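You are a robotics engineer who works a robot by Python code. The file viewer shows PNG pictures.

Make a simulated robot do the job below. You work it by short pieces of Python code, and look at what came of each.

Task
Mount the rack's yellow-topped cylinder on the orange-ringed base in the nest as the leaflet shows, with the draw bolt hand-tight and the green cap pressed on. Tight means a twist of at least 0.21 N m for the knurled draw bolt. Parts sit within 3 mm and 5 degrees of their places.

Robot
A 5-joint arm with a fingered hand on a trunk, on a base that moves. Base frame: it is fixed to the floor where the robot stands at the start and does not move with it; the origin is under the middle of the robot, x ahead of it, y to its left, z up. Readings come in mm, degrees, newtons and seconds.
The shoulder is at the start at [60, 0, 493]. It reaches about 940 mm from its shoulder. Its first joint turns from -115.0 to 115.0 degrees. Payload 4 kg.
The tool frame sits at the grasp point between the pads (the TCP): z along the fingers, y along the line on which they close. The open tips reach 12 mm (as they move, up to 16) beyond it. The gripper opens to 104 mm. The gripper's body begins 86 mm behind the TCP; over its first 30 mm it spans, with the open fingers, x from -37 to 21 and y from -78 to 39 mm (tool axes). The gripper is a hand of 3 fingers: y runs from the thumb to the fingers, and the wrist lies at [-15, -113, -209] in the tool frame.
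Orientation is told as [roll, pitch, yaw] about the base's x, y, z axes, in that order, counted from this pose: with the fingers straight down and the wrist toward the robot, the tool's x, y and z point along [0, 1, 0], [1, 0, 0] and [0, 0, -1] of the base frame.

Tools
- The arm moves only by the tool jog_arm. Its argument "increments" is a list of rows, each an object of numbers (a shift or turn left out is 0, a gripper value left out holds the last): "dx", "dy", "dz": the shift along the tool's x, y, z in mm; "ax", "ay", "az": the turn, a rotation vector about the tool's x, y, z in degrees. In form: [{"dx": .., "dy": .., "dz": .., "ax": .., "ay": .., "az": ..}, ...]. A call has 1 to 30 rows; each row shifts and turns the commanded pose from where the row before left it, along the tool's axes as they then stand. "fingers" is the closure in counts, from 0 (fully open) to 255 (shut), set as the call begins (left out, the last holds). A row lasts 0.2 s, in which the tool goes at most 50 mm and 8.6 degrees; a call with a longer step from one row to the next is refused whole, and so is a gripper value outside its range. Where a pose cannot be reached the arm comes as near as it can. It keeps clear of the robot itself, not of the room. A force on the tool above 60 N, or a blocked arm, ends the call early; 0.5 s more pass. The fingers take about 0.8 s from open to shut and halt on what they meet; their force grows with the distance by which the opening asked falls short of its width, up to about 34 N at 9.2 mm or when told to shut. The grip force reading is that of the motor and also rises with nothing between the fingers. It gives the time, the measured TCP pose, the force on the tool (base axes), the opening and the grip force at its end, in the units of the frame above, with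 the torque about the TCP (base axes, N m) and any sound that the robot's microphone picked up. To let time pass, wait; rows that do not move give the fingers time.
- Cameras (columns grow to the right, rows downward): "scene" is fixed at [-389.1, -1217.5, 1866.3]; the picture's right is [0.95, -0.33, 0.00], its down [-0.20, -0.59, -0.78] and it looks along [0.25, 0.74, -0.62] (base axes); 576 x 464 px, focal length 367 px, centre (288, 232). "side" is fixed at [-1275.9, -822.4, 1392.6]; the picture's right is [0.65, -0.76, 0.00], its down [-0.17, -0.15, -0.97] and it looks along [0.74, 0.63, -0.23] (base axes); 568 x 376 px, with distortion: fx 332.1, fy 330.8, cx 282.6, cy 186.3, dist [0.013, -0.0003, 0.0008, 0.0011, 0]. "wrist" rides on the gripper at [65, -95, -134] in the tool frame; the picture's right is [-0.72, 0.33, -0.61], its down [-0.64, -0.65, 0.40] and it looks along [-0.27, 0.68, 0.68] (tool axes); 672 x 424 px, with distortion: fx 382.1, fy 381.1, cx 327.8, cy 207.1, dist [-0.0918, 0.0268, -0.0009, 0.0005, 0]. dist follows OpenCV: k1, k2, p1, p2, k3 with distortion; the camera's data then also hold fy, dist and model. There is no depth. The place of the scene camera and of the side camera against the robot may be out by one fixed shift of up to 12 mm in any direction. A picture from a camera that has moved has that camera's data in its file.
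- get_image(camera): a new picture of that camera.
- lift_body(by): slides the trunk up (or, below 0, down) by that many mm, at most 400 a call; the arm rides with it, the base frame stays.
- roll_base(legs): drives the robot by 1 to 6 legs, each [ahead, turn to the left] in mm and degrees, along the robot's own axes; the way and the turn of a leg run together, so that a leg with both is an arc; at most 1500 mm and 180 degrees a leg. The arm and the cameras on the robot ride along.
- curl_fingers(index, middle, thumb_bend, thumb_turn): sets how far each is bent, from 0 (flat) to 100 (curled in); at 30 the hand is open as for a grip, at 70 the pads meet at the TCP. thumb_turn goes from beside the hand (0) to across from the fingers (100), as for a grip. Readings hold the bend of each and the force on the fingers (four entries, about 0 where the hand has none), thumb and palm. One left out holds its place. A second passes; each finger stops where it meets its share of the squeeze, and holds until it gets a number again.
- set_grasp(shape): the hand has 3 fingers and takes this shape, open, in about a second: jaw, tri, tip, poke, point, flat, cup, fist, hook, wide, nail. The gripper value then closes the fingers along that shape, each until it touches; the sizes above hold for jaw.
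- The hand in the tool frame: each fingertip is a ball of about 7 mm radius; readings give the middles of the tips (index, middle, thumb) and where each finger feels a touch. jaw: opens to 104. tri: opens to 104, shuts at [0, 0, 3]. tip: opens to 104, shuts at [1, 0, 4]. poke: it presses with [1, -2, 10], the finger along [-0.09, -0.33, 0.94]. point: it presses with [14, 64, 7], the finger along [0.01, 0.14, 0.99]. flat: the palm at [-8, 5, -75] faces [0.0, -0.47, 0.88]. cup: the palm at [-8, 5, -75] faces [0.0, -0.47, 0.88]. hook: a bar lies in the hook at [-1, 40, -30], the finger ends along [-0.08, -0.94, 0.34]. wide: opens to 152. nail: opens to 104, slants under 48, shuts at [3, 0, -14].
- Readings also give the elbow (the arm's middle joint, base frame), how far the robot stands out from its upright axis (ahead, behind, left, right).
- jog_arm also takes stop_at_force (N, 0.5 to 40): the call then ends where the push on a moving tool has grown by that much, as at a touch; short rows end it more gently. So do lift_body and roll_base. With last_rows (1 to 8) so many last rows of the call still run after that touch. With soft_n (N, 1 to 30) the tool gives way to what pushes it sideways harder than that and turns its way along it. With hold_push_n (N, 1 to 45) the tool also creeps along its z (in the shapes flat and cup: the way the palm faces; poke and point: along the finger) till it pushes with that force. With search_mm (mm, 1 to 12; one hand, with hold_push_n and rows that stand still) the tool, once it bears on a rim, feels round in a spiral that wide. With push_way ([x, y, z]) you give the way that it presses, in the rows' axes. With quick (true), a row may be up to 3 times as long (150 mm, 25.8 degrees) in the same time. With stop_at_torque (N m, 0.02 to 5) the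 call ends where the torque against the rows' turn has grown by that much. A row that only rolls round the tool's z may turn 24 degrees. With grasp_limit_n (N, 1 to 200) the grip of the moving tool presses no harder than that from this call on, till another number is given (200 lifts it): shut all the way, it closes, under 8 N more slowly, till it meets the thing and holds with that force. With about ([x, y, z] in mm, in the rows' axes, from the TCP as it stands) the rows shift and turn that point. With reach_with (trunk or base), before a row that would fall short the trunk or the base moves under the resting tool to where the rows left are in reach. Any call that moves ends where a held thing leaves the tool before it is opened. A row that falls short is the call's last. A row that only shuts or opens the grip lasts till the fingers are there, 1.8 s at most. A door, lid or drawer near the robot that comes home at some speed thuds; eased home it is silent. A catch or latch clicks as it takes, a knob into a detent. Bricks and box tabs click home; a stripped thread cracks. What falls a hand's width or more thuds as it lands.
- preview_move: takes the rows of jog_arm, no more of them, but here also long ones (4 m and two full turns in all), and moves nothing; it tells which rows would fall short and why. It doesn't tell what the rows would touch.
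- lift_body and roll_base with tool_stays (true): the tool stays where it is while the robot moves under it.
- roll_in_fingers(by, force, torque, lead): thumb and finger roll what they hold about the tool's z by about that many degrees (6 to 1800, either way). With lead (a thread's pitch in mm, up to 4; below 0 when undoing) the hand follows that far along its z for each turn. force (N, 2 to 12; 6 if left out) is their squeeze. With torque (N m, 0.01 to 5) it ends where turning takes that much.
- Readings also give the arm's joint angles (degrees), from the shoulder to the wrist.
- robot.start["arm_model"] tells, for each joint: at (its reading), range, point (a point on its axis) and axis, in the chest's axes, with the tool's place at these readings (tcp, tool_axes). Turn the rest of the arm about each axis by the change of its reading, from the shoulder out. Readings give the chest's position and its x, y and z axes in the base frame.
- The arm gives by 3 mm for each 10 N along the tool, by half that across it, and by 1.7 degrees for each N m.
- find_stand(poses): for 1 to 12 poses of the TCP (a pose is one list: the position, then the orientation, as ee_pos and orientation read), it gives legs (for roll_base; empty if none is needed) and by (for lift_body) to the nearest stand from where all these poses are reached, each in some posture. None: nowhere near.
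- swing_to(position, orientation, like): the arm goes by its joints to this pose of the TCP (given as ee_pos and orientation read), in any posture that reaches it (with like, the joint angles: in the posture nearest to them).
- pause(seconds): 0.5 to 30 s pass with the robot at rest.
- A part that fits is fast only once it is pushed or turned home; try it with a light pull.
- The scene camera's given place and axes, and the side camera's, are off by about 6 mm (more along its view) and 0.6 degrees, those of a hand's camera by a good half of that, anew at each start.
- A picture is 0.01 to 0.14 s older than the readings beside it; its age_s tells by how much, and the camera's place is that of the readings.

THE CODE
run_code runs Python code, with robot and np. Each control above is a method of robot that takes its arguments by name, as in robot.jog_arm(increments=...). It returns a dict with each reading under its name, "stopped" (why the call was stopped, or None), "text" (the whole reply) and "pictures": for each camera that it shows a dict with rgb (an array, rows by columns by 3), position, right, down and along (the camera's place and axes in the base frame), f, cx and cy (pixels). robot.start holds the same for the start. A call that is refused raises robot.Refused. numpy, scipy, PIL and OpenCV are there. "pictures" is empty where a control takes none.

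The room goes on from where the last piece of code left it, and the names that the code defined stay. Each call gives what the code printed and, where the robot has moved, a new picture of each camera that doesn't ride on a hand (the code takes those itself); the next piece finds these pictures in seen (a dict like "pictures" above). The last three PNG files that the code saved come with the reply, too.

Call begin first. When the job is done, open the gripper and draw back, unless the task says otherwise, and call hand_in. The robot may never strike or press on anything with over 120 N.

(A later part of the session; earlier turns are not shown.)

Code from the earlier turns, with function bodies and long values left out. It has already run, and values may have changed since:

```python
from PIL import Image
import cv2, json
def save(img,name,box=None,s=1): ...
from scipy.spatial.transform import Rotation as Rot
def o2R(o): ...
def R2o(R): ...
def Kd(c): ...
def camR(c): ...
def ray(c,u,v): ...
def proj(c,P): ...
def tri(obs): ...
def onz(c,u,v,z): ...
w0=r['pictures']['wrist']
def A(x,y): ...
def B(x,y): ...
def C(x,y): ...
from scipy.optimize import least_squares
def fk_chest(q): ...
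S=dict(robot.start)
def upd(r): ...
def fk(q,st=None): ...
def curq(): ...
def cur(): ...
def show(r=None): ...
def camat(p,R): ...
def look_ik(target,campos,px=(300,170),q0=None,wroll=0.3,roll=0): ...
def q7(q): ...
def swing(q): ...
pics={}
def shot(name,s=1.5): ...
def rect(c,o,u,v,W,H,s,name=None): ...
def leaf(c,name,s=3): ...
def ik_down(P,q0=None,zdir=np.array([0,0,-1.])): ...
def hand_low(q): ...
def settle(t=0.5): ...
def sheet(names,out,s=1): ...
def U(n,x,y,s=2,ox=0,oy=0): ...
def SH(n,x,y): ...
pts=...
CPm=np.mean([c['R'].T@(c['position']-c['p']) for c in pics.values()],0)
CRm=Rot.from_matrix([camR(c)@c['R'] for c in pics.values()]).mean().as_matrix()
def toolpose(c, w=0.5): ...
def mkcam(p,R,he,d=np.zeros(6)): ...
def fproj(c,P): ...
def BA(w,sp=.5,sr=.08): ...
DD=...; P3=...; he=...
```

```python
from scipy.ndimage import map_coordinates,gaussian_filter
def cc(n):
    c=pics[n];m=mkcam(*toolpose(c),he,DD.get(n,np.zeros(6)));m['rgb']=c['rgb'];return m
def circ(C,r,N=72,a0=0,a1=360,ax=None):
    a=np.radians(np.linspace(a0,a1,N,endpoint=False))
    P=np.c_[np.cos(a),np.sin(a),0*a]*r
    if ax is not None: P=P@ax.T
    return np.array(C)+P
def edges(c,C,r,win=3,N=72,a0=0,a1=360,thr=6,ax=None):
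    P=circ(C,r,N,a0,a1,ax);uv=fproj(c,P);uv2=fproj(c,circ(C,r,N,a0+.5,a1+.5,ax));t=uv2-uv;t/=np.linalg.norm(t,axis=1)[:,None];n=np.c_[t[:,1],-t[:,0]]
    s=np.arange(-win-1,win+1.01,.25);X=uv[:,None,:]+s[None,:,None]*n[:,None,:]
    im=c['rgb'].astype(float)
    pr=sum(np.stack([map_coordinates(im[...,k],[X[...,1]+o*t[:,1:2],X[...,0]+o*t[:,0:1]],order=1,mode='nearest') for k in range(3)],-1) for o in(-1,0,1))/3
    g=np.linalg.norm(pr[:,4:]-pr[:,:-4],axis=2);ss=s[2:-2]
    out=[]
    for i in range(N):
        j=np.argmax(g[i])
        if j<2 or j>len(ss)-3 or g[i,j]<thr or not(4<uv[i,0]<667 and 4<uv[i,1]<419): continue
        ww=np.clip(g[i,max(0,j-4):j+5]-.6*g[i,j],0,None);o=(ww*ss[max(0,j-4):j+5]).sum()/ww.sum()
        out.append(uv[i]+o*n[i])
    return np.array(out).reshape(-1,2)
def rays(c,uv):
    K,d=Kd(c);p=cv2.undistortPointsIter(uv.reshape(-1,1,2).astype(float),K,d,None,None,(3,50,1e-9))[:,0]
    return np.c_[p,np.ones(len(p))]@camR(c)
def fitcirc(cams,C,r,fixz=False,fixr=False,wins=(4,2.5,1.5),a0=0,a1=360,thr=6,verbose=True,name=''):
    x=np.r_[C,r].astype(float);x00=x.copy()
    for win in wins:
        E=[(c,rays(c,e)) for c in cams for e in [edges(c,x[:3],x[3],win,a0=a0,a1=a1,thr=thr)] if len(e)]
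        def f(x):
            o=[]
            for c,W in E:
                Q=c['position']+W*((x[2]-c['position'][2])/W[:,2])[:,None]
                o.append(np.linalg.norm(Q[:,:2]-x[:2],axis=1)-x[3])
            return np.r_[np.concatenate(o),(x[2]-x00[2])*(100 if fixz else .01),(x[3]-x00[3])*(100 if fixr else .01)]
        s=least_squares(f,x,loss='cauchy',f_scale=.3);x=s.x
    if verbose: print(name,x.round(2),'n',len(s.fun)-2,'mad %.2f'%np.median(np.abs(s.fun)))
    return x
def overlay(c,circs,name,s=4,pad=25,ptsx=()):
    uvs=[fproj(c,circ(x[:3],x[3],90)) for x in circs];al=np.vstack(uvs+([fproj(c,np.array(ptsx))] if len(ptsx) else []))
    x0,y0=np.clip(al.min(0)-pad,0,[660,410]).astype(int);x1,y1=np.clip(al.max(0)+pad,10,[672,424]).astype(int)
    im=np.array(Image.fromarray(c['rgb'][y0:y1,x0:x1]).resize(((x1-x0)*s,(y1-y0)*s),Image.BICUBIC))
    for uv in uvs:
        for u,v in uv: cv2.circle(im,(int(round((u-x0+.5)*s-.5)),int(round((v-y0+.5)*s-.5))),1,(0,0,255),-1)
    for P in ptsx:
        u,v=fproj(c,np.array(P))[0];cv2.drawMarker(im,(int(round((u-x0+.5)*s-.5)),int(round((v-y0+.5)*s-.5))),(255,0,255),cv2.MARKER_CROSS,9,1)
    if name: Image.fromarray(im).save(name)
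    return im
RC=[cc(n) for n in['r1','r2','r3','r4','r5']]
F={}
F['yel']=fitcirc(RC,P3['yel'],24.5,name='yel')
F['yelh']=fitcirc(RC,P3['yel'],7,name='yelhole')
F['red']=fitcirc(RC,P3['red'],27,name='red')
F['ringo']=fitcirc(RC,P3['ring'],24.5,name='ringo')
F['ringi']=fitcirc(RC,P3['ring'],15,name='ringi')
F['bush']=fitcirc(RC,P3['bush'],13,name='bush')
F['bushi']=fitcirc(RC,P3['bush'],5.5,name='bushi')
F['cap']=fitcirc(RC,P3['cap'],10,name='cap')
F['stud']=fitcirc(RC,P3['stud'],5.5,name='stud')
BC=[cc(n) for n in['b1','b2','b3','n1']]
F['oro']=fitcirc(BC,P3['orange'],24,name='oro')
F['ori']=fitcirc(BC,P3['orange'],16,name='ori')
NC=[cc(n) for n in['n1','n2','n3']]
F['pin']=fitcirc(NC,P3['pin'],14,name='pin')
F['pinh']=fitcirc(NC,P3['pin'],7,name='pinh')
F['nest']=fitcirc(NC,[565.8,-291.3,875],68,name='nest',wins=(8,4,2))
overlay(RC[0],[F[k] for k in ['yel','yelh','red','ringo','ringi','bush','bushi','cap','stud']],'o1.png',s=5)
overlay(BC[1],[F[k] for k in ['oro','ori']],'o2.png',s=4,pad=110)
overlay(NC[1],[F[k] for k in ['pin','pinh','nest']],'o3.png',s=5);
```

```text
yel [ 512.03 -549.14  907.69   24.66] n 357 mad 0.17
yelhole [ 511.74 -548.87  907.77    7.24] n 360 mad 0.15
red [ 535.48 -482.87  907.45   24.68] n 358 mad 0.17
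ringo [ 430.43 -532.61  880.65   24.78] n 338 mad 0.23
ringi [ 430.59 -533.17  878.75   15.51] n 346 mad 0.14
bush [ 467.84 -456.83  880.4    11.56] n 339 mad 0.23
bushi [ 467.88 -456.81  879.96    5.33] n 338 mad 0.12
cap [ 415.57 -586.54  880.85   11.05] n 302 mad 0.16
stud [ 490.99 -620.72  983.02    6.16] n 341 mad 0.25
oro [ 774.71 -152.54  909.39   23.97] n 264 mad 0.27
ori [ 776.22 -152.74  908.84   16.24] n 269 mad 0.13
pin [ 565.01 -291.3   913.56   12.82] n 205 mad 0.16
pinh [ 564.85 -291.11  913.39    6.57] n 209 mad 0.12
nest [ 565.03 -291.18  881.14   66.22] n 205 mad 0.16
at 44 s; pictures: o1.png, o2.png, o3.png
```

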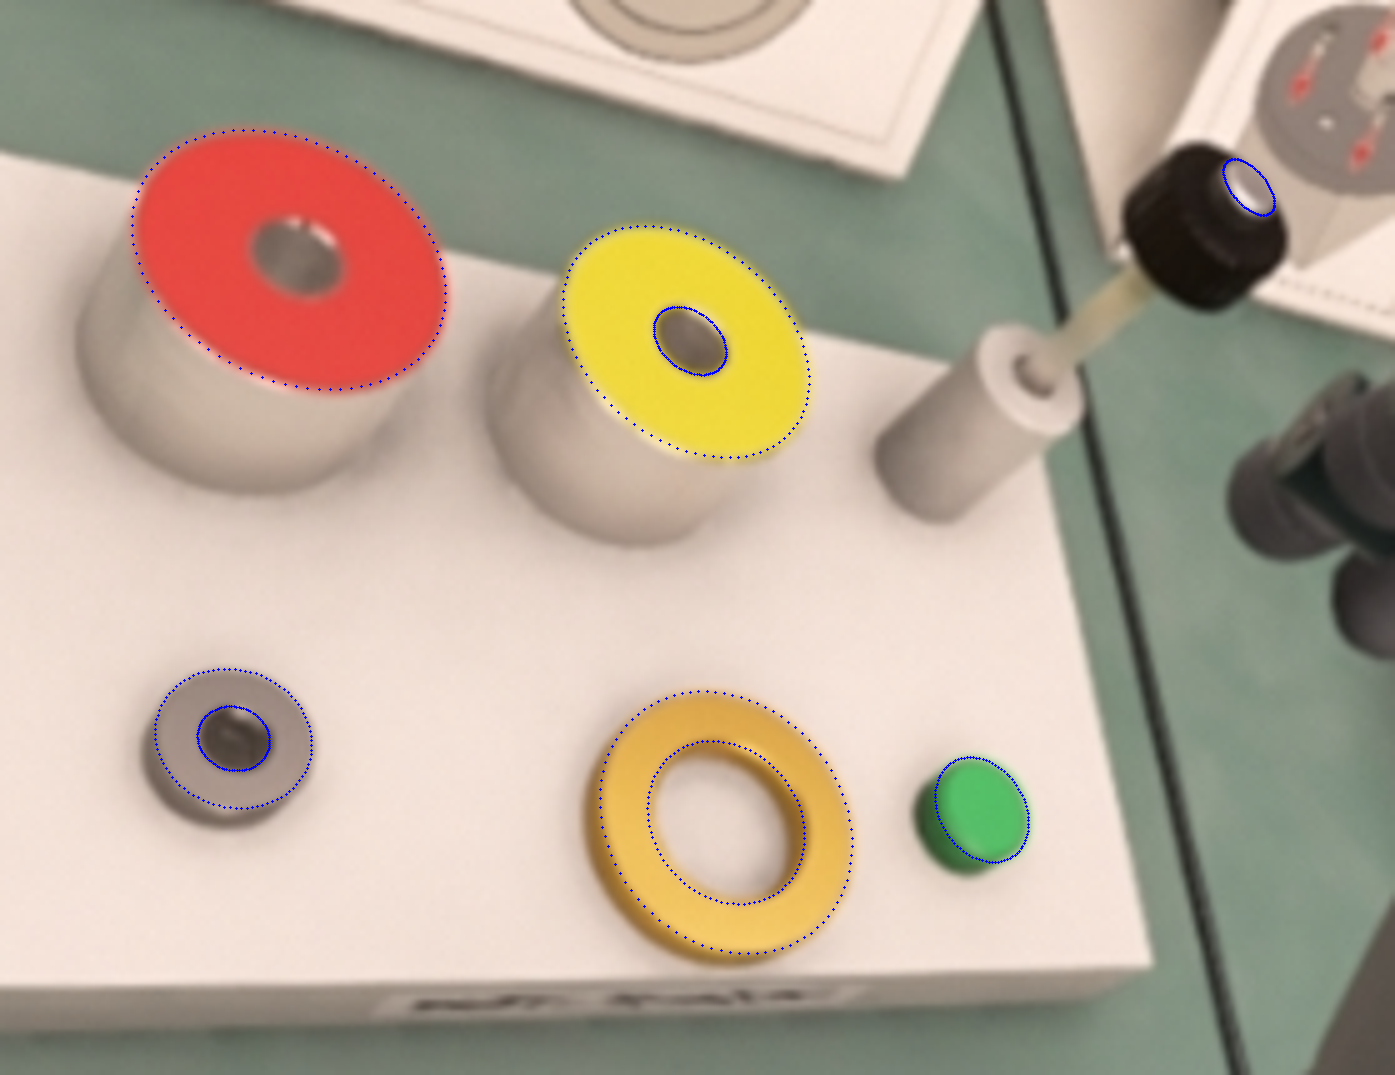

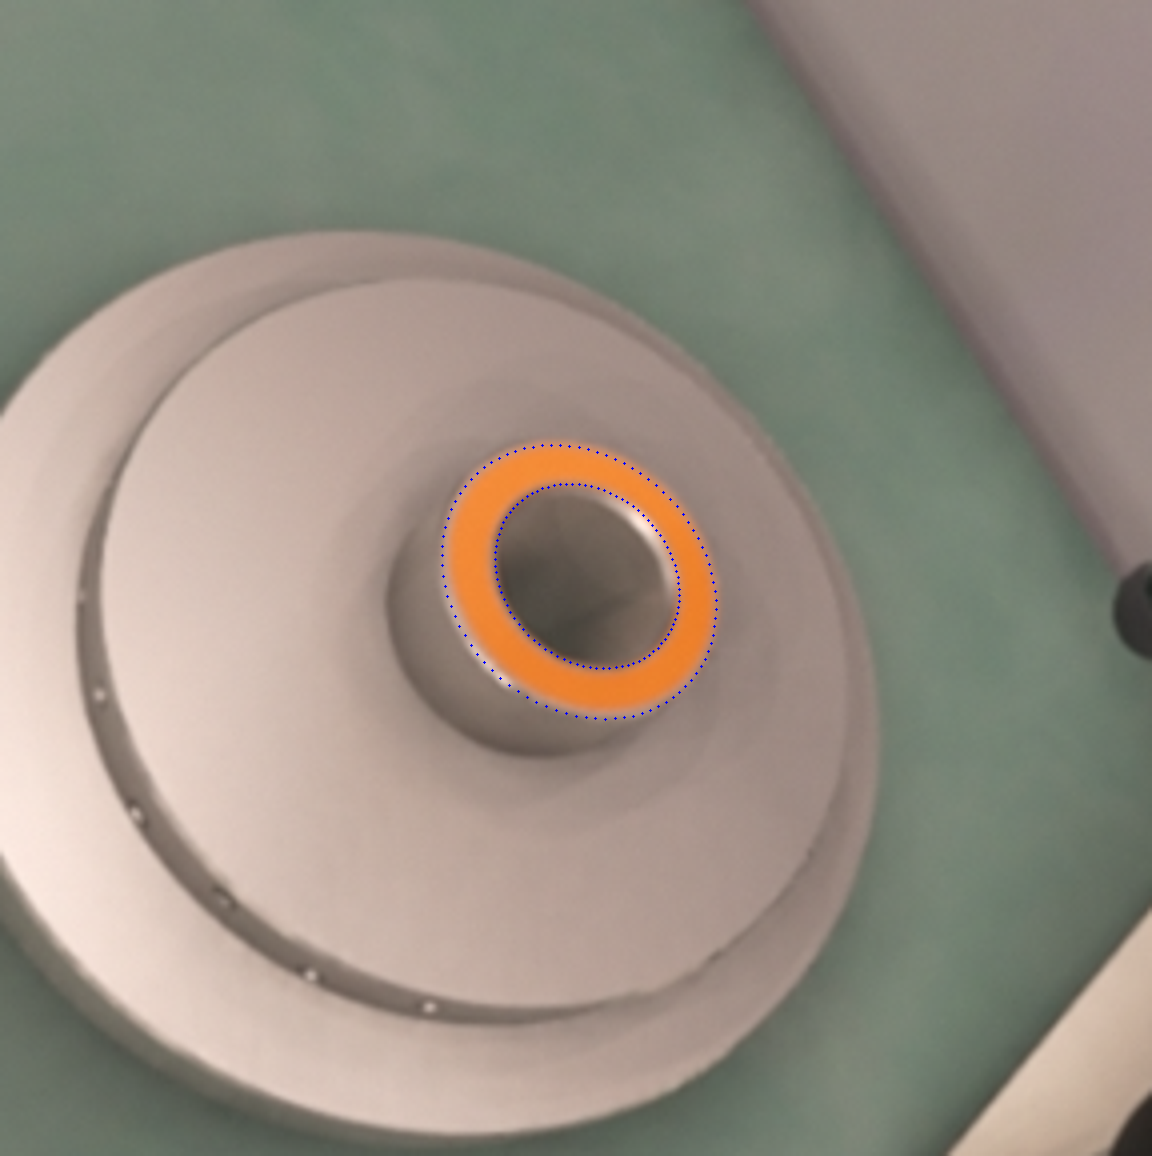

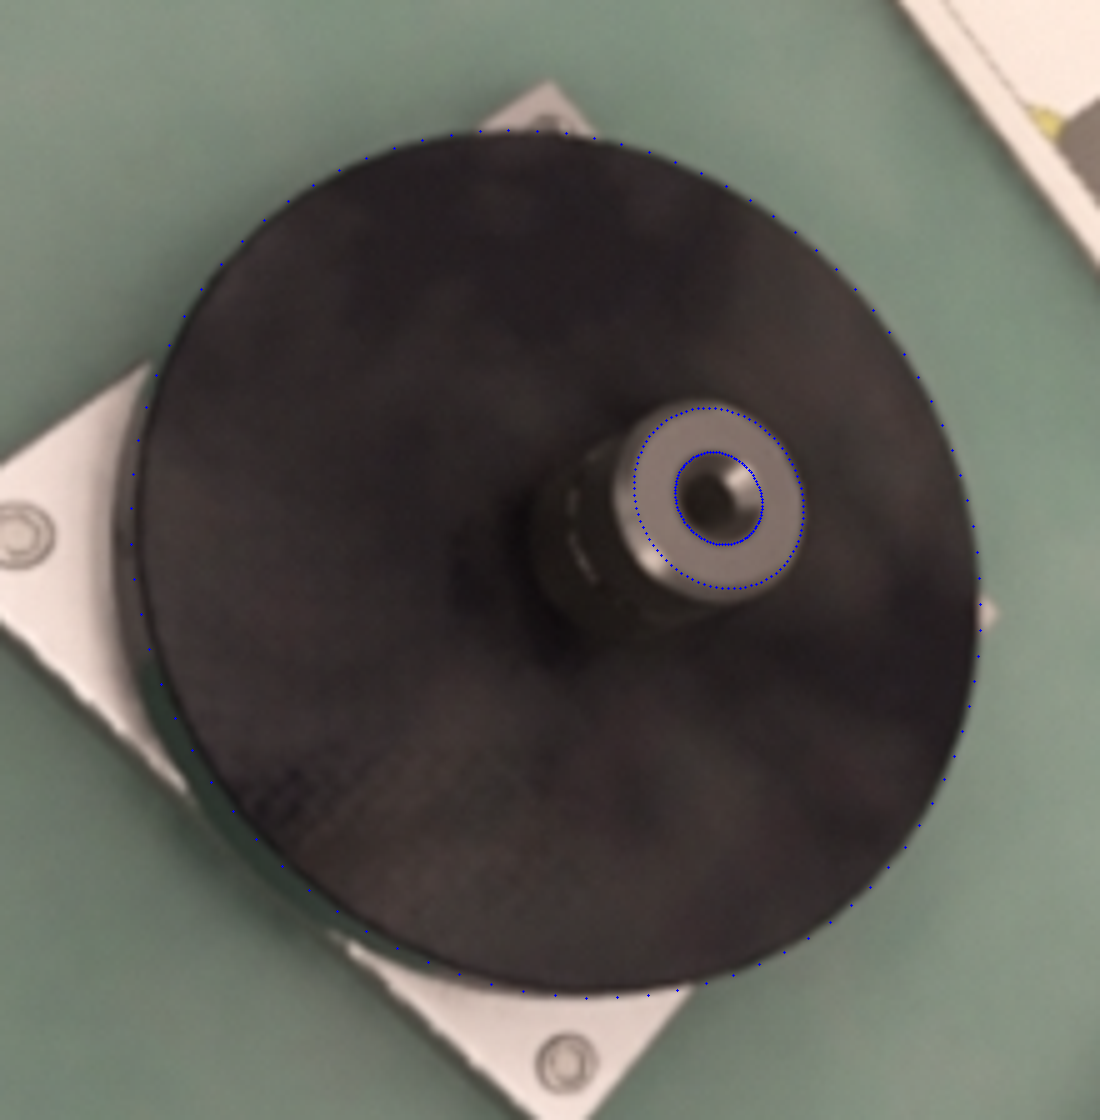

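```python
BC3=BC[:3]
F['b_out']=fitcirc(BC3,[775.5,-152.6,866],86,name='b_out',wins=(8,4,2))
F['b_step']=fitcirc(BC3,[775.5,-152.6,880],68,name='b_step',wins=(8,4,2))
ims=[overlay(c,[F['b_out'],F['b_step'],[775.5,-152.6,909,25],[775.5,-152.6,885,25]],None,s=3,pad=12) for c in BC3[:2]]
h=max(i.shape[0] for i in ims);save(np.hstack([np.pad(i,((0,h-i.shape[0]),(0,0),(0,0))) for i in ims]),'o1.png')
q=ik_down(np.array([700,-150,1060.]));swing(q)
TIPS={}
for shp in ['jaw','tri','tip','nail']:
    r=upd(robot.set_grasp(shape=shp));print(shp,r['finger_gap'],r['fingertips'])
    for f in (60,120,150,180,210,240):
        r=upd(robot.jog_arm(increments=[{}],fingers=f));print('  ',f,r['finger_gap'],r['fingertips'],r['bend'],r['grasp_force'],list(r['pictures']))
        TIPS[shp,f]=(r['finger_gap'],r['fingertips'])
        if f in(120,210): shot(f'g_{shp}{f}')
sheet(['g_jaw120','g_tri120','g_tip210','g_nail210'],'s.png',1.2)
```

```text
b_out [ 775.12 -152.38  871.21   85.31] n 216 mad 0.13
b_step [ 775.02 -152.34  886.76   66.61] n 216 mad 0.19
{'stopped': None, 'time_s': 45.7, 'ee_pos': [699.8, -150.7, 1059.3], 'orientation': [0.0, 0.0, -8.0], 'contact_force': [-1.0, -0.2, 0.5], 'moment': [-0.01, -0.03, 0.0], 'finger_gap': 103.9, 'grasp_force': 0.1, 'joint angles': [-26.4, 15.6, 0.0, 98.5, 0.0, 28.8, 0.1], 'robot x, y, heading': [77.6, -51.8, -34.5], 'chest position': [73.1, -51.6, 1062.8]}
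jaw 103.9 [[5.2, 58.6, 3.2], [-10.3, 58.7, 3.1], [0.6, -58.9, 1.8]]
   60 77.8 [[5.9, 46.9, 3.6], [-10.6, 46.7, 3.8], [0.3, -46.9, 3.5]] [40.0, 39.0, 40.0, 99.0] 0.1 []
   120 55.2 [[5.4, 34.0, 4.0], [-11.1, 34.6, 4.4], [-0.2, -35.5, 3.6]] [49.0, 48.0, 48.0, 100.0] 0.0 []
   150 41.8 [[6.0, 28.1, 3.8], [-11.4, 27.9, 3.9], [0.0, -28.8, 3.1]] [54.0, 54.0, 55.0, 100.0] 0.1 []
   180 31.8 [[5.1, 22.5, 3.7], [-10.4, 21.9, 3.8], [0.1, -22.6, 3.2]] [59.0, 58.0, 58.0, 100.0] 0.1 []
   210 16.7 [[6.3, 15.8, 4.2], [-11.2, 17.2, 3.6], [0.4, -17.2, 3.2]] [63.0, 62.0, 64.0, 100.0] 0.0 []
   240 6.3 [[5.9, 6.5, 1.7], [-10.1, 6.1, 2.2], [1.0, -3.3, -0.1]] [71.0, 71.0, 75.0, 100.0] 0.1 []
tri 99.0 [[9.5, 57.4, 2.6], [-9.2, 58.3, 4.9], [-0.8, -58.3, 1.7]]
   60 76.6 [[8.8, 47.4, 4.0], [-7.9, 45.4, 4.1], [-0.1, -47.1, 3.3]] [39.0, 40.0, 41.0, 99.0] 0.0 []
   120 54.6 [[9.4, 33.4, 3.3], [-9.2, 33.8, 3.8], [-0.1, -35.9, 3.3]] [49.0, 49.0, 49.0, 100.0] 0.0 []
   150 43.6 [[9.1, 28.8, 4.0], [-9.7, 30.5, 3.2], [-0.4, -29.0, 2.9]] [53.0, 53.0, 53.0, 100.0] 0.0 []
   180 28.8 [[9.6, 22.4, 4.4], [-9.5, 22.0, 4.7], [0.6, -22.0, 2.9]] [58.0, 59.0, 59.0, 100.0] 0.1 []
   210 19.1 [[8.2, 11.4, 2.1], [-8.6, 12.7, 2.5], [0.3, -7.7, 0.8]] [69.0, 67.0, 64.0, 100.0] 0.0 []
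   240 5.7 [[8.3, 8.6, 3.9], [-8.9, 9.9, 3.9], [0.4, -10.2, 3.4]] [68.0, 68.0, 68.0, 100.0] 0.0 []
tip 102.8 [[1.0, 57.8, 2.7], [-9.3, -3.8, -45.9], [0.3, -57.9, 1.8]]
   60 80.5 [[-0.2, 45.8, 3.9], [-9.2, -3.6, -47.0], [-0.5, -47.0, 2.8]] [39.0, 93.0, 39.0, 99.0] 0.0 []
   120 54.2 [[0.0, 33.9, 4.0], [-9.2, -3.6, -47.0], [0.3, -34.4, 3.6]] [48.0, 93.0, 50.0, 100.0] 0.1 []
   150 42.1 [[0.2, 28.5, 3.9], [-9.2, -3.6, -47.0], [-0.6, -29.6, 3.5]] [53.0, 93.0, 54.0, 100.0] 0.0 []
   180 30.6 [[0.2, 22.4, 3.8], [-9.2, -3.6, -47.0], [0.3, -23.2, 3.2]] [58.0, 93.0, 59.0, 100.0] 0.1 []
   210 19.8 [[0.7, 15.4, 3.5], [-9.2, -3.6, -47.0], [-0.2, -14.4, 1.9]] [64.0, 93.0, 63.0, 100.0] 0.0 []
   240 6.6 [[0.8, 7.2, 2.0], [-9.3, -4.0, -49.2], [-0.3, -7.4, 2.1]] [70.0, 94.0, 68.0, 100.0] 0.2 []
nail 93.7 [[0.0, 57.8, 1.6], [-8.1, -3.3, -47.3], [-0.2, -58.9, 2.5]]
   60 78.6 [[0.1, 41.8, 5.2], [-9.0, -3.4, -48.4], [0.5, -45.6, 4.1]] [42.0, 94.0, 39.0, 99.0] 0.1 []
   120 55.7 [[-0.9, 34.2, -9.0], [-9.0, -3.8, -47.5], [-0.1, -36.9, -7.9]] [54.0, 93.0, 38.0, 100.0] 0.0 []
   150 42.8 [[1.5, 27.3, -14.2], [-9.0, -3.8, -47.5], [0.8, -28.9, -14.2]] [64.0, 93.0, 41.0, 100.0] 0.1 []
   180 31.3 [[2.5, 23.2, -14.1], [-9.0, -3.8, -47.5], [1.6, -24.2, -14.5]] [70.0, 93.0, 50.0, 100.0] 0.1 []
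   210 18.6 [[2.8, 16.4, -13.8], [-9.0, -3.8, -47.5], [1.9, -16.9, -15.4]] [73.0, 93.0, 50.0, 100.0] 0.0 []
   240 7.3 [[3.7, 9.9, -14.1], [-9.1, -3.9, -47.3], [2.7, -12.0, -15.1]] [75.0, 93.0, 50.0, 100.0] 0.1 []
at 76 s; pictures: scene, side, g_nail120.png, g_nail210.png, s.png
```

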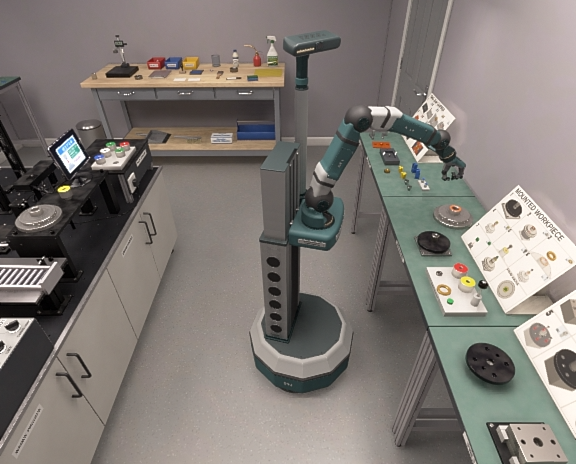

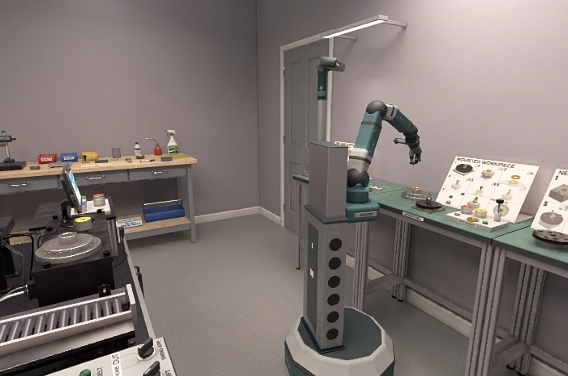

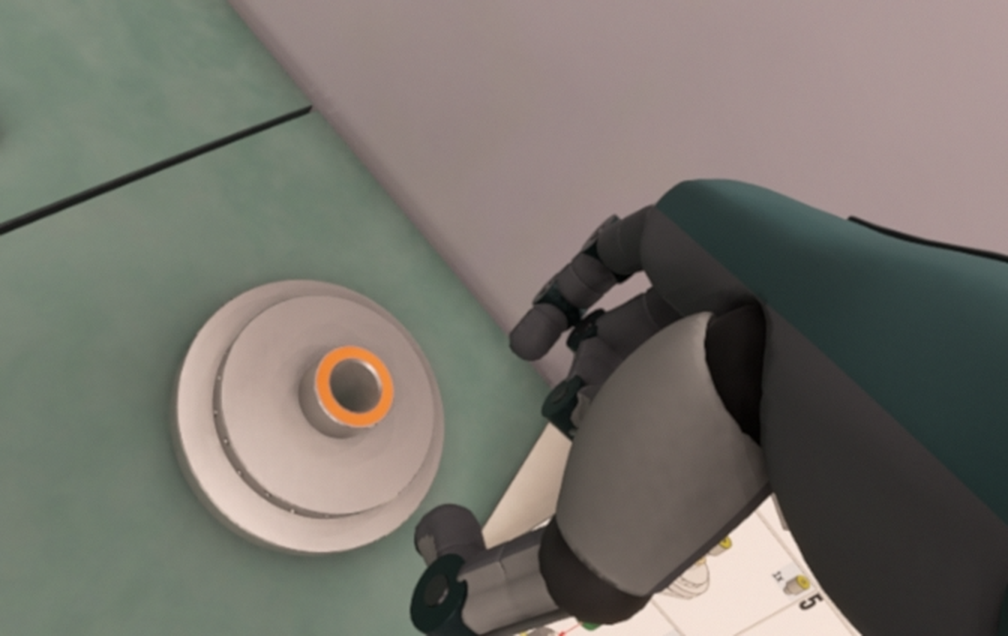

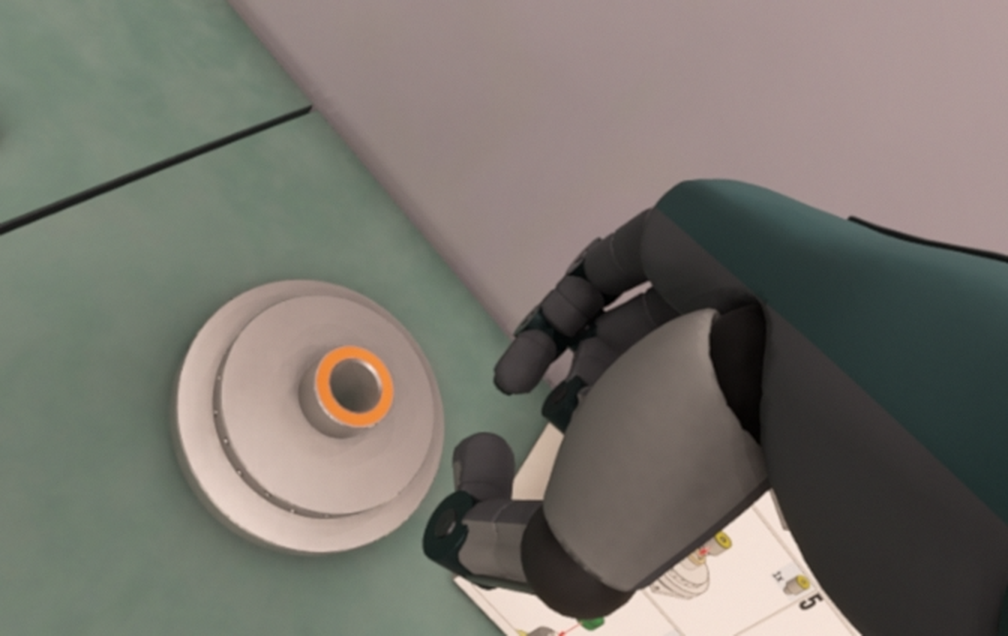

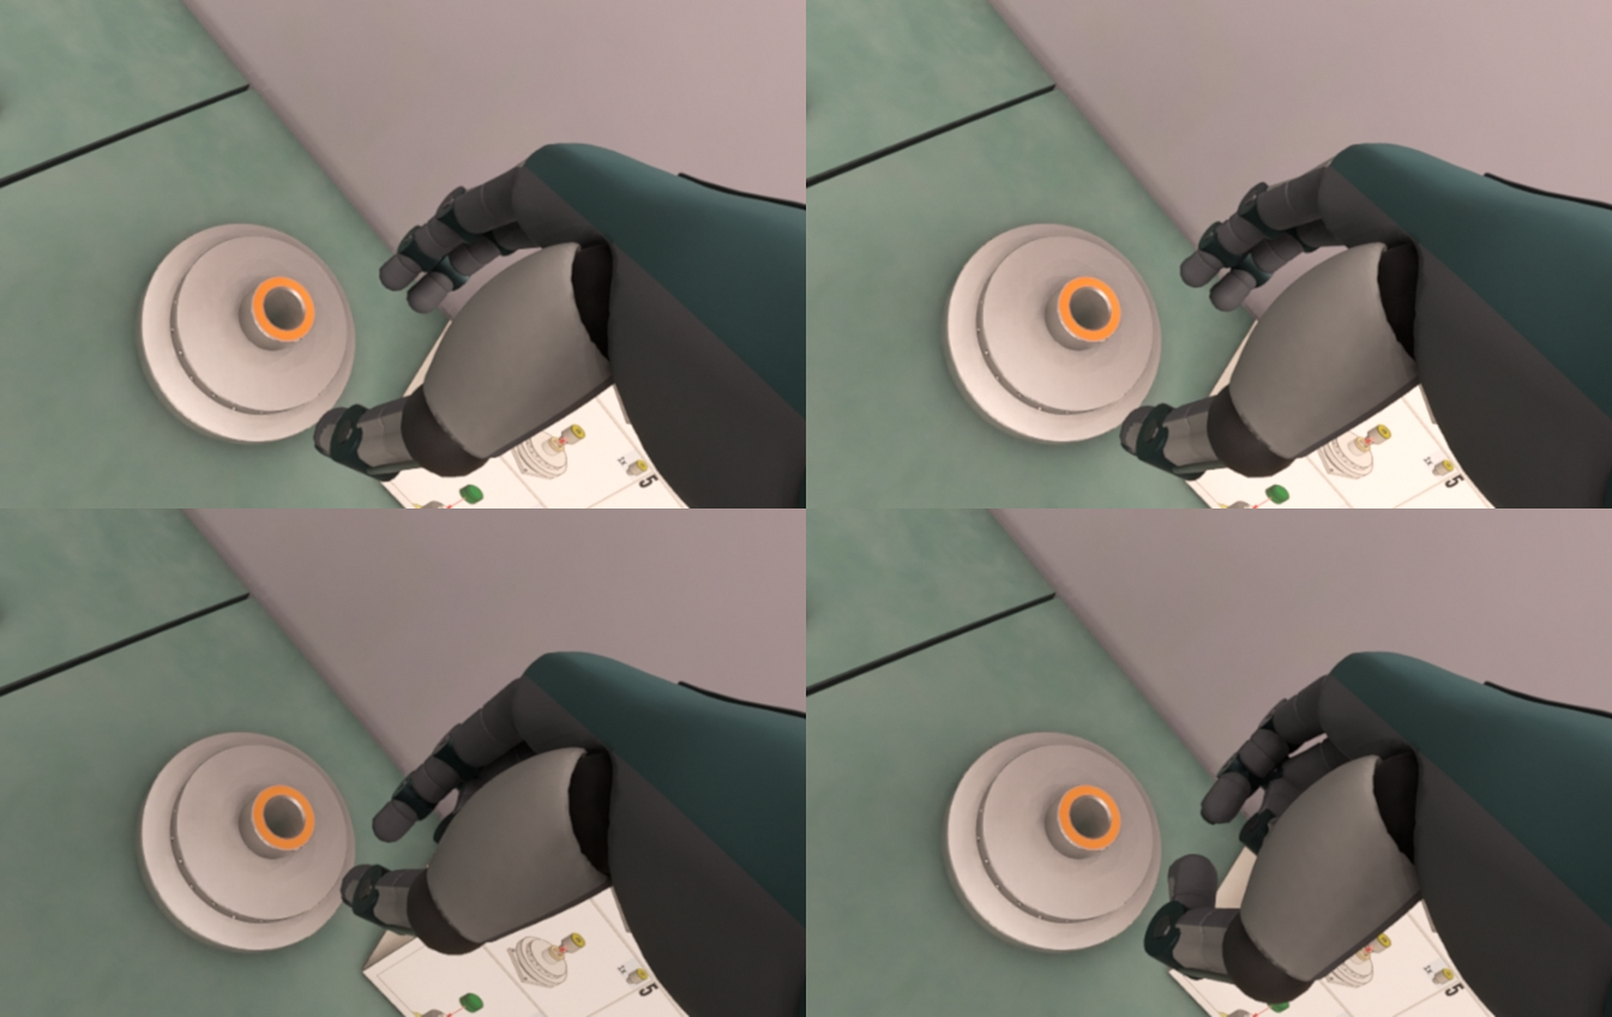

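```python
def rows_to(P,step=15,start=None,zdir=None):
    p0,R0_=start if start is not None else cur()
    P=np.array(P,float);n=max(1,int(np.ceil(np.linalg.norm(P-p0)/step)))
    z0=R0_[:,2];z1=np.array([0,0,-1.]) if zdir is None else np.array(zdir)/np.linalg.norm(zdir)
    n=max(n,int(np.ceil(np.degrees(np.arccos(np.clip(z0@z1,-1,1)))/4)))
    assert n<=30,n
    rows=[];pp,Rp=p0,R0_;q=curq()
    for i in range(1,n+1):
        s=i/n;Pi=p0+(P-p0)*s;zi=z0+(z1-z0)*s;zi/=np.linalg.norm(zi)
        q=ik_down(Pi,q,zi);Ri=fk(q)[1]
        d=Rp.T@(Pi-pp);a=Rot.from_matrix(Rp.T@Ri).as_rotvec(degrees=True)
        rows.append(dict(zip(['dx','dy','dz','ax','ay','az'],[float(x) for x in np.r_[d,a]])));pp,Rp=Pi,Ri
    return rows
def fused():
    c=robot.get_image(camera='wrist')['pictures']['wrist'];c['p'],c['R']=cur();return toolpose(c)
def brief(r=None,full=False):
    r=r or S
    print('stop',r.get('stopped'),'p',r['ee_pos'],'o',r['orientation'],'F',r['contact_force'],'M',r['moment'],'gap',r['finger_gap'],'gf',r['grasp_force'])
    ex=[l for l in r['text'].split('\n') if l.split(':')[0] not in ('time_s','ee_pos','orientation','contact_force','moment','finger_gap','grasp_force','shape','bend','finger forces','fingertips','joint angles','elbow','trunk travel left (down, up)','robot x, y, heading','stands out','chest position','chest axes')]
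    if ex: print('   ',ex)
    if full: print('    tips',r['fingertips'],'ff',r['finger forces'])
def jog(rows,full=False,**kw):
    r=upd(robot.jog_arm(increments=rows,**kw));brief(r,full);return r
def goto(P,step=15,zdir=None,tail=2,full=False,**kw):
    return jog(rows_to(P,step,fused(),zdir)+[{}]*tail,full=full,**kw)
r=upd(robot.set_grasp(shape='tri'))
BASE=np.array([775.2,-152.4])
goto([*BASE,1000],step=20,fingers=40)
goto([*BASE,935],step=12)
c=shot('p1');print(toolpose(c)[0])
x=fitcirc([cc('p1')],[*BASE,909],24,fixz=True,name='oro');x2=fitcirc([cc('p1')],[*BASE,886.8],66.6,fixz=True,name='step')
overlay(cc('p1'),[x,x2],'o1.png',s=2,pad=100);
```

```text
stop None p [775.6, -151.0, 998.9] o [0.0, 0.0, -7.2] F [0.4, 0.2, 0.2] M [0.0, 0.03, -0.01] gap 86.5 gf 0.1
    ['mean force: [0.17, -0.38, -0.12]', "joints allow a turn about the tool's z of: [0.0, 0.0]"]
stop None p [775.3, -152.5, 935.8] o [0.0, 0.0, -7.2] F [-0.1, -0.2, -0.2] M [0.01, -0.01, 0.0] gap 86.5 gf 0.0
    ['mean force: [0.12, 0.24, 0.29]', "joints allow a turn about the tool's z of: [0.0, 0.0]"]
[ 775.728 -152.578  935.602]
oro [ 776.44 -152.29  909.     23.29] n 71 mad 0.02
step [ 775.79 -151.75  886.8    66.26] n 42 mad 0.04
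at 80 s; pictures: scene, side, p1.png, o1.png
```

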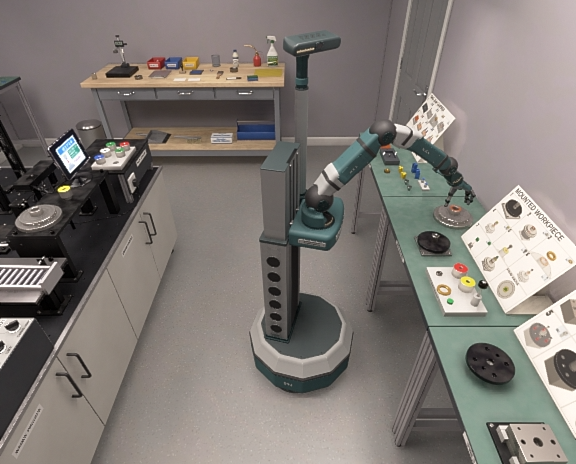

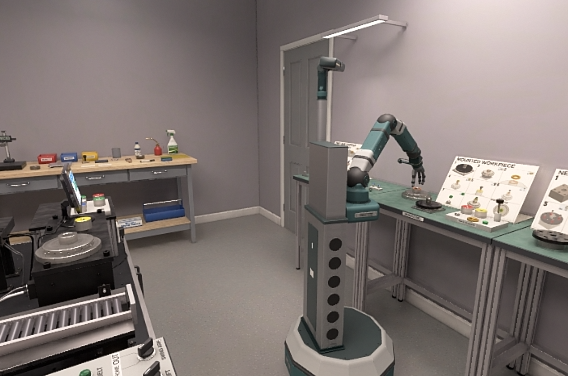

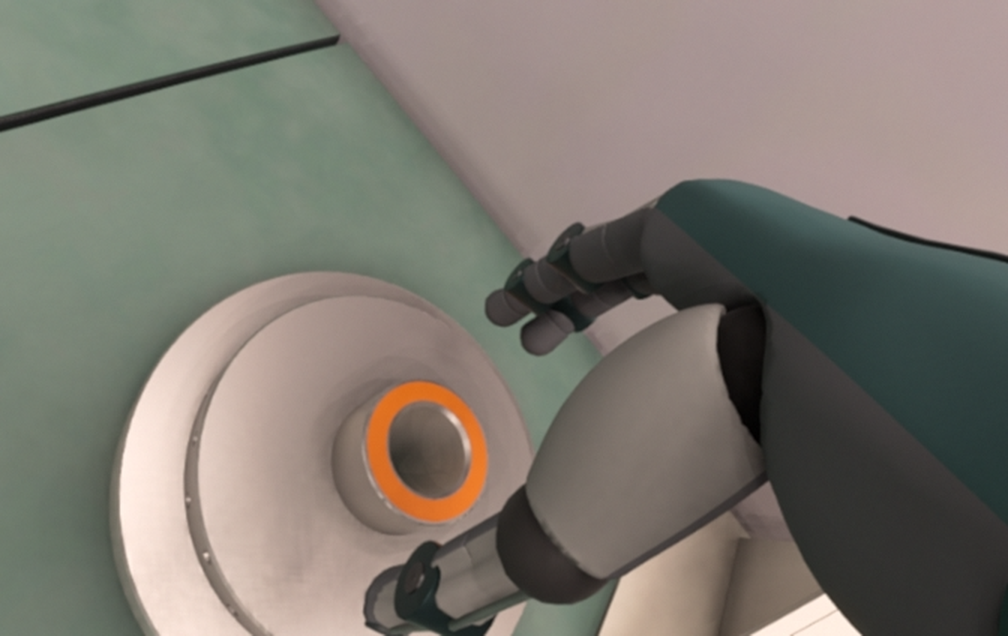

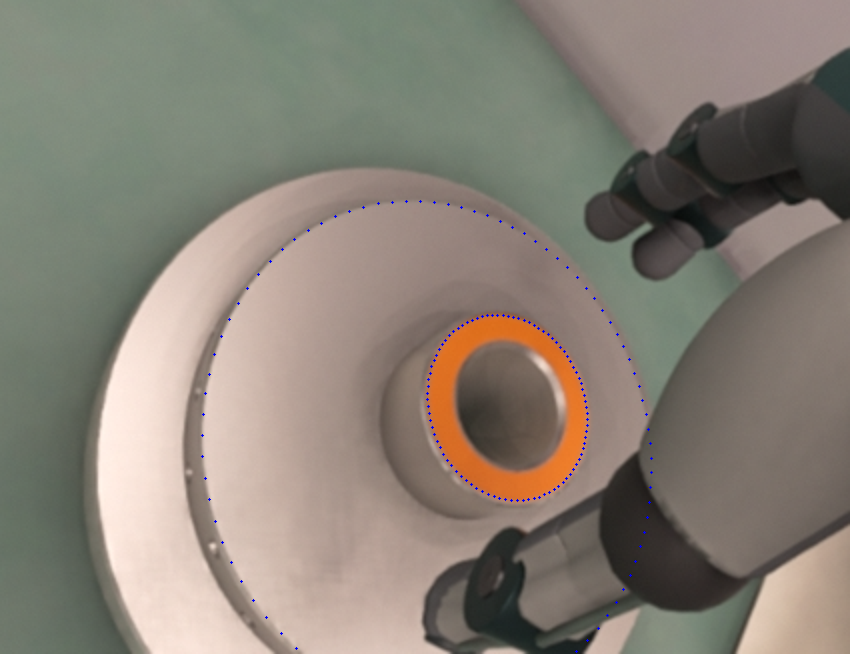

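```python
goto([775.4,-152.4,901],step=5,stop_at_force=5)
jog([{}]*1,fingers=100,full=True)
jog([{}]*5,fingers=255,full=True)
c=shot('p2');print(toolpose(c)[0])
x=fitcirc([cc('p2')],[*BASE,909.5],23.3,fixz=True,name='oro');x2=fitcirc([cc('p2')],[*BASE,886.8],66.6,fixz=True,name='step')
jog([dict(dz=-2)]*6+[{}]*4,full=True)
c=shot('p3');print(toolpose(c)[0])
```

```text
stop None p [774.1, -151.9, 903.0] o [0.0, -0.1, -7.2] F [-0.3, 0.0, 0.9] M [0.0, 0.01, 0.0] gap 86.5 gf 0.0
    ['mean force: [0.08, -0.21, -0.58]', "joints allow a turn about the tool's z of: [0.0, 0.0]"]
stop None p [774.1, -151.9, 903.0] o [0.0, -0.1, -7.2] F [-0.6, 0.4, 0.4] M [0.03, -0.01, 0.01] gap 62.1 gf 0.0
    ['mean force: [-0.07, -0.17, -0.35]', "joints allow a turn about the tool's z of: [0.0, 0.0]"]
    tips [[7.7, 39.3, 3.5], [-8.7, 38.0, 4.2], [0.1, -36.7, 2.9]] ff [0.1, 0.0, 0.0, 0.1, 0.0, 0.0]
stop None p [773.2, -151.6, 901.7] o [-0.2, -0.1, -7.1] F [2.2, 1.4, 0.2] M [0.05, 0.06, 0.14] gap 37.2 gf 34.1
    ['mean force: [0.94, -0.54, 0.02]', 'touch: [[7.8, 24.8, 4.7], [-10.2, 25.8, 3.4], [-0.8, -23.3, 3.1]]', "joints allow a turn about the tool's z of: [0.0, 0.0]"]
    tips [[9.5, 29.3, 3.5], [-9.7, 30.0, 4.0], [-0.9, -27.3, 2.4]] ff [16.7, 17.4, 0.0, 0.0, 32.0, 0.1]
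[ 773.744 -152.235  901.623]
oro [ 774.42 -153.08  909.5    23.59] n 51 mad 0.22
step [ 774.4  -152.87  886.8    66.25] n 33 mad 0.06
stop None p [774.9, -153.0, 909.3] o [0.1, 0.2, -7.3] F [-1.1, 0.0, -14.6] M [0.0, -0.07, -0.08] gap 34.6 gf 33.7
    ['mean force: [-0.44, 1.07, -15.07]', 'touch: [[5.9, 22.2, 3.8], [-9.6, 25.0, 3.0], [1.8, -22.8, 3.1]]', "joints allow a turn about the tool's z of: [0.0, 0.0]"]
    tips [[7.6, 25.1, 3.9], [-10.4, 29.5, 3.5], [3.0, -26.6, 3.2]] ff [13.2, 18.8, 0.0, 0.0, 30.7, 0.0]
[ 775.096 -152.268  909.07 ]
at 89 s; pictures: scene, side, p2.png, p3.png
```

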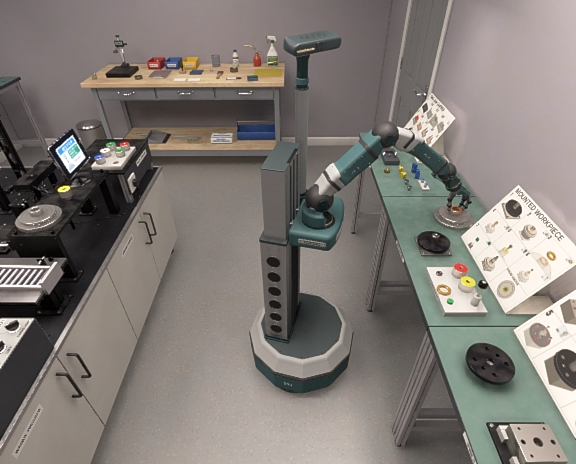

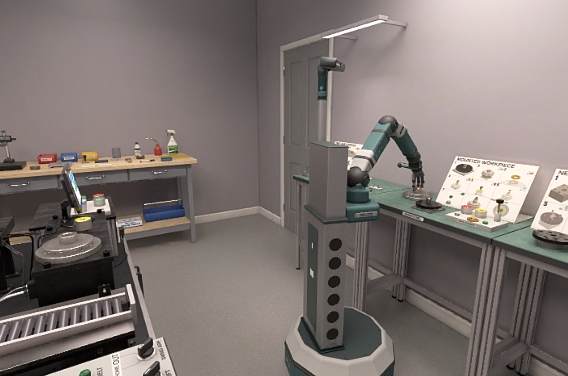

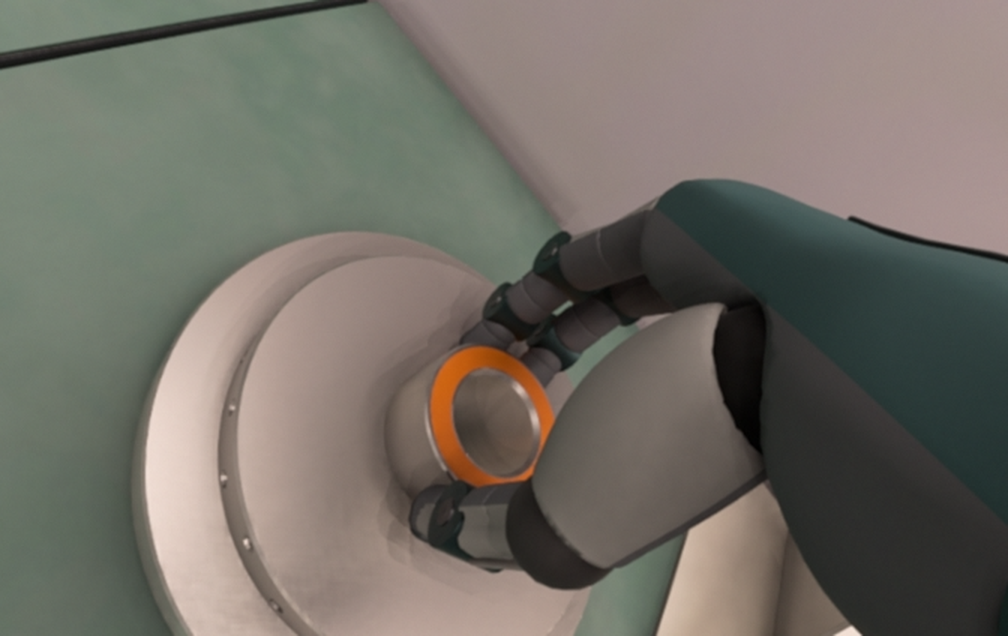

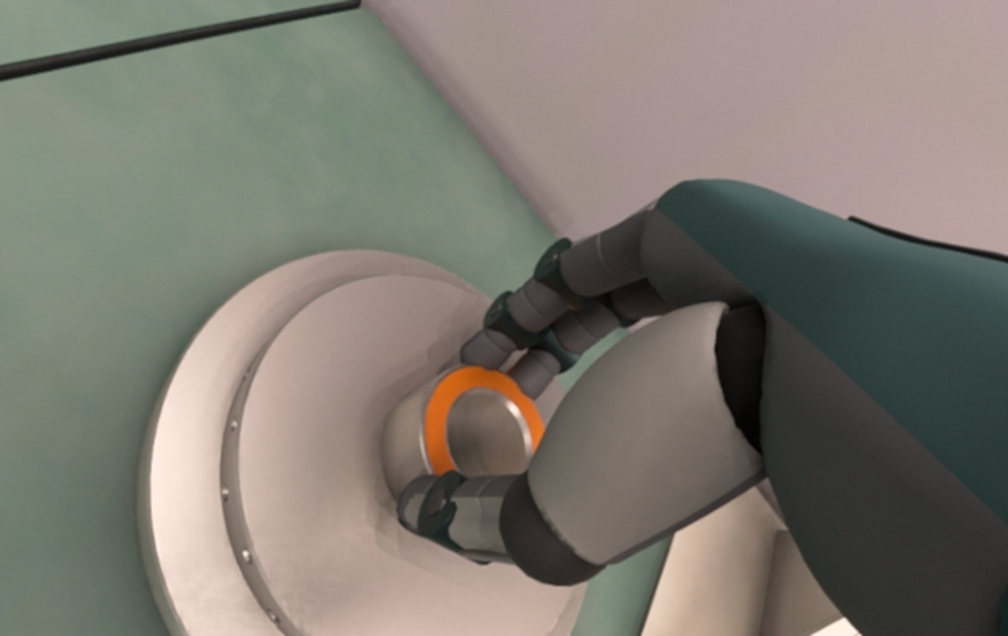

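```python
for n in ['p1','p2','p3']:
    c=cc(n)
    x=fitcirc([c],[*BASE,909.5],23.3,fixr=True,name=n+' oro');x2=fitcirc([c],[*BASE,886.8],66.3,fixr=True,name='step',wins=(8,4,2));x3=fitcirc([c],[*BASE,871.2],85.2,fixr=True,name='out',wins=(8,4,2))
overlay(cc('p3'),[x,x2,x3],'o1.png',s=3,pad=20);
r=settle(1.0);brief(r,True)
```

```text
p1 oro [ 776.47 -152.31  908.95   23.3 ] n 71 mad 0.02
step [ 775.84 -151.8   886.7    66.3 ] n 41 mad 0.04
out [ 776.48 -152.2   870.18   85.2 ] n 38 mad 0.03
p2 oro [ 773.18 -152.04  911.31   23.3 ] n 50 mad 0.20
step [ 774.39 -152.92  886.78   66.3 ] n 33 mad 0.07
out [ 775.14 -153.4   870.11   85.2 ] n 35 mad 0.05
p3 oro [ 774.31 -152.75  910.38   23.3 ] n 22 mad 0.25
step [ 773.23 -152.66  891.32   66.3 ] n 24 mad 0.36
out [ 774.63 -157.15  870.37   85.2 ] n 37 mad 0.04
stop None p [774.2, -153.3, 909.0] o [0.0, 0.3, -7.4] F [-0.5, 1.4, -13.3] M [0.01, -0.05, -0.1] gap 34.1 gf 33.9
    ['mean force: [-0.56, 0.37, -14.6]', 'touch: [[5.6, 22.5, 4.8], [-9.3, 26.5, 4.7], [-0.8, -23.8, 3.5]]']
    tips [[7.5, 25.4, 3.6], [-9.6, 29.7, 4.5], [1.2, -27.2, 3.1]] ff [12.4, 19.9, 0.0, 0.0, 31.3, 0.0]
at 90 s; pictures: scene, side, o1.png
```

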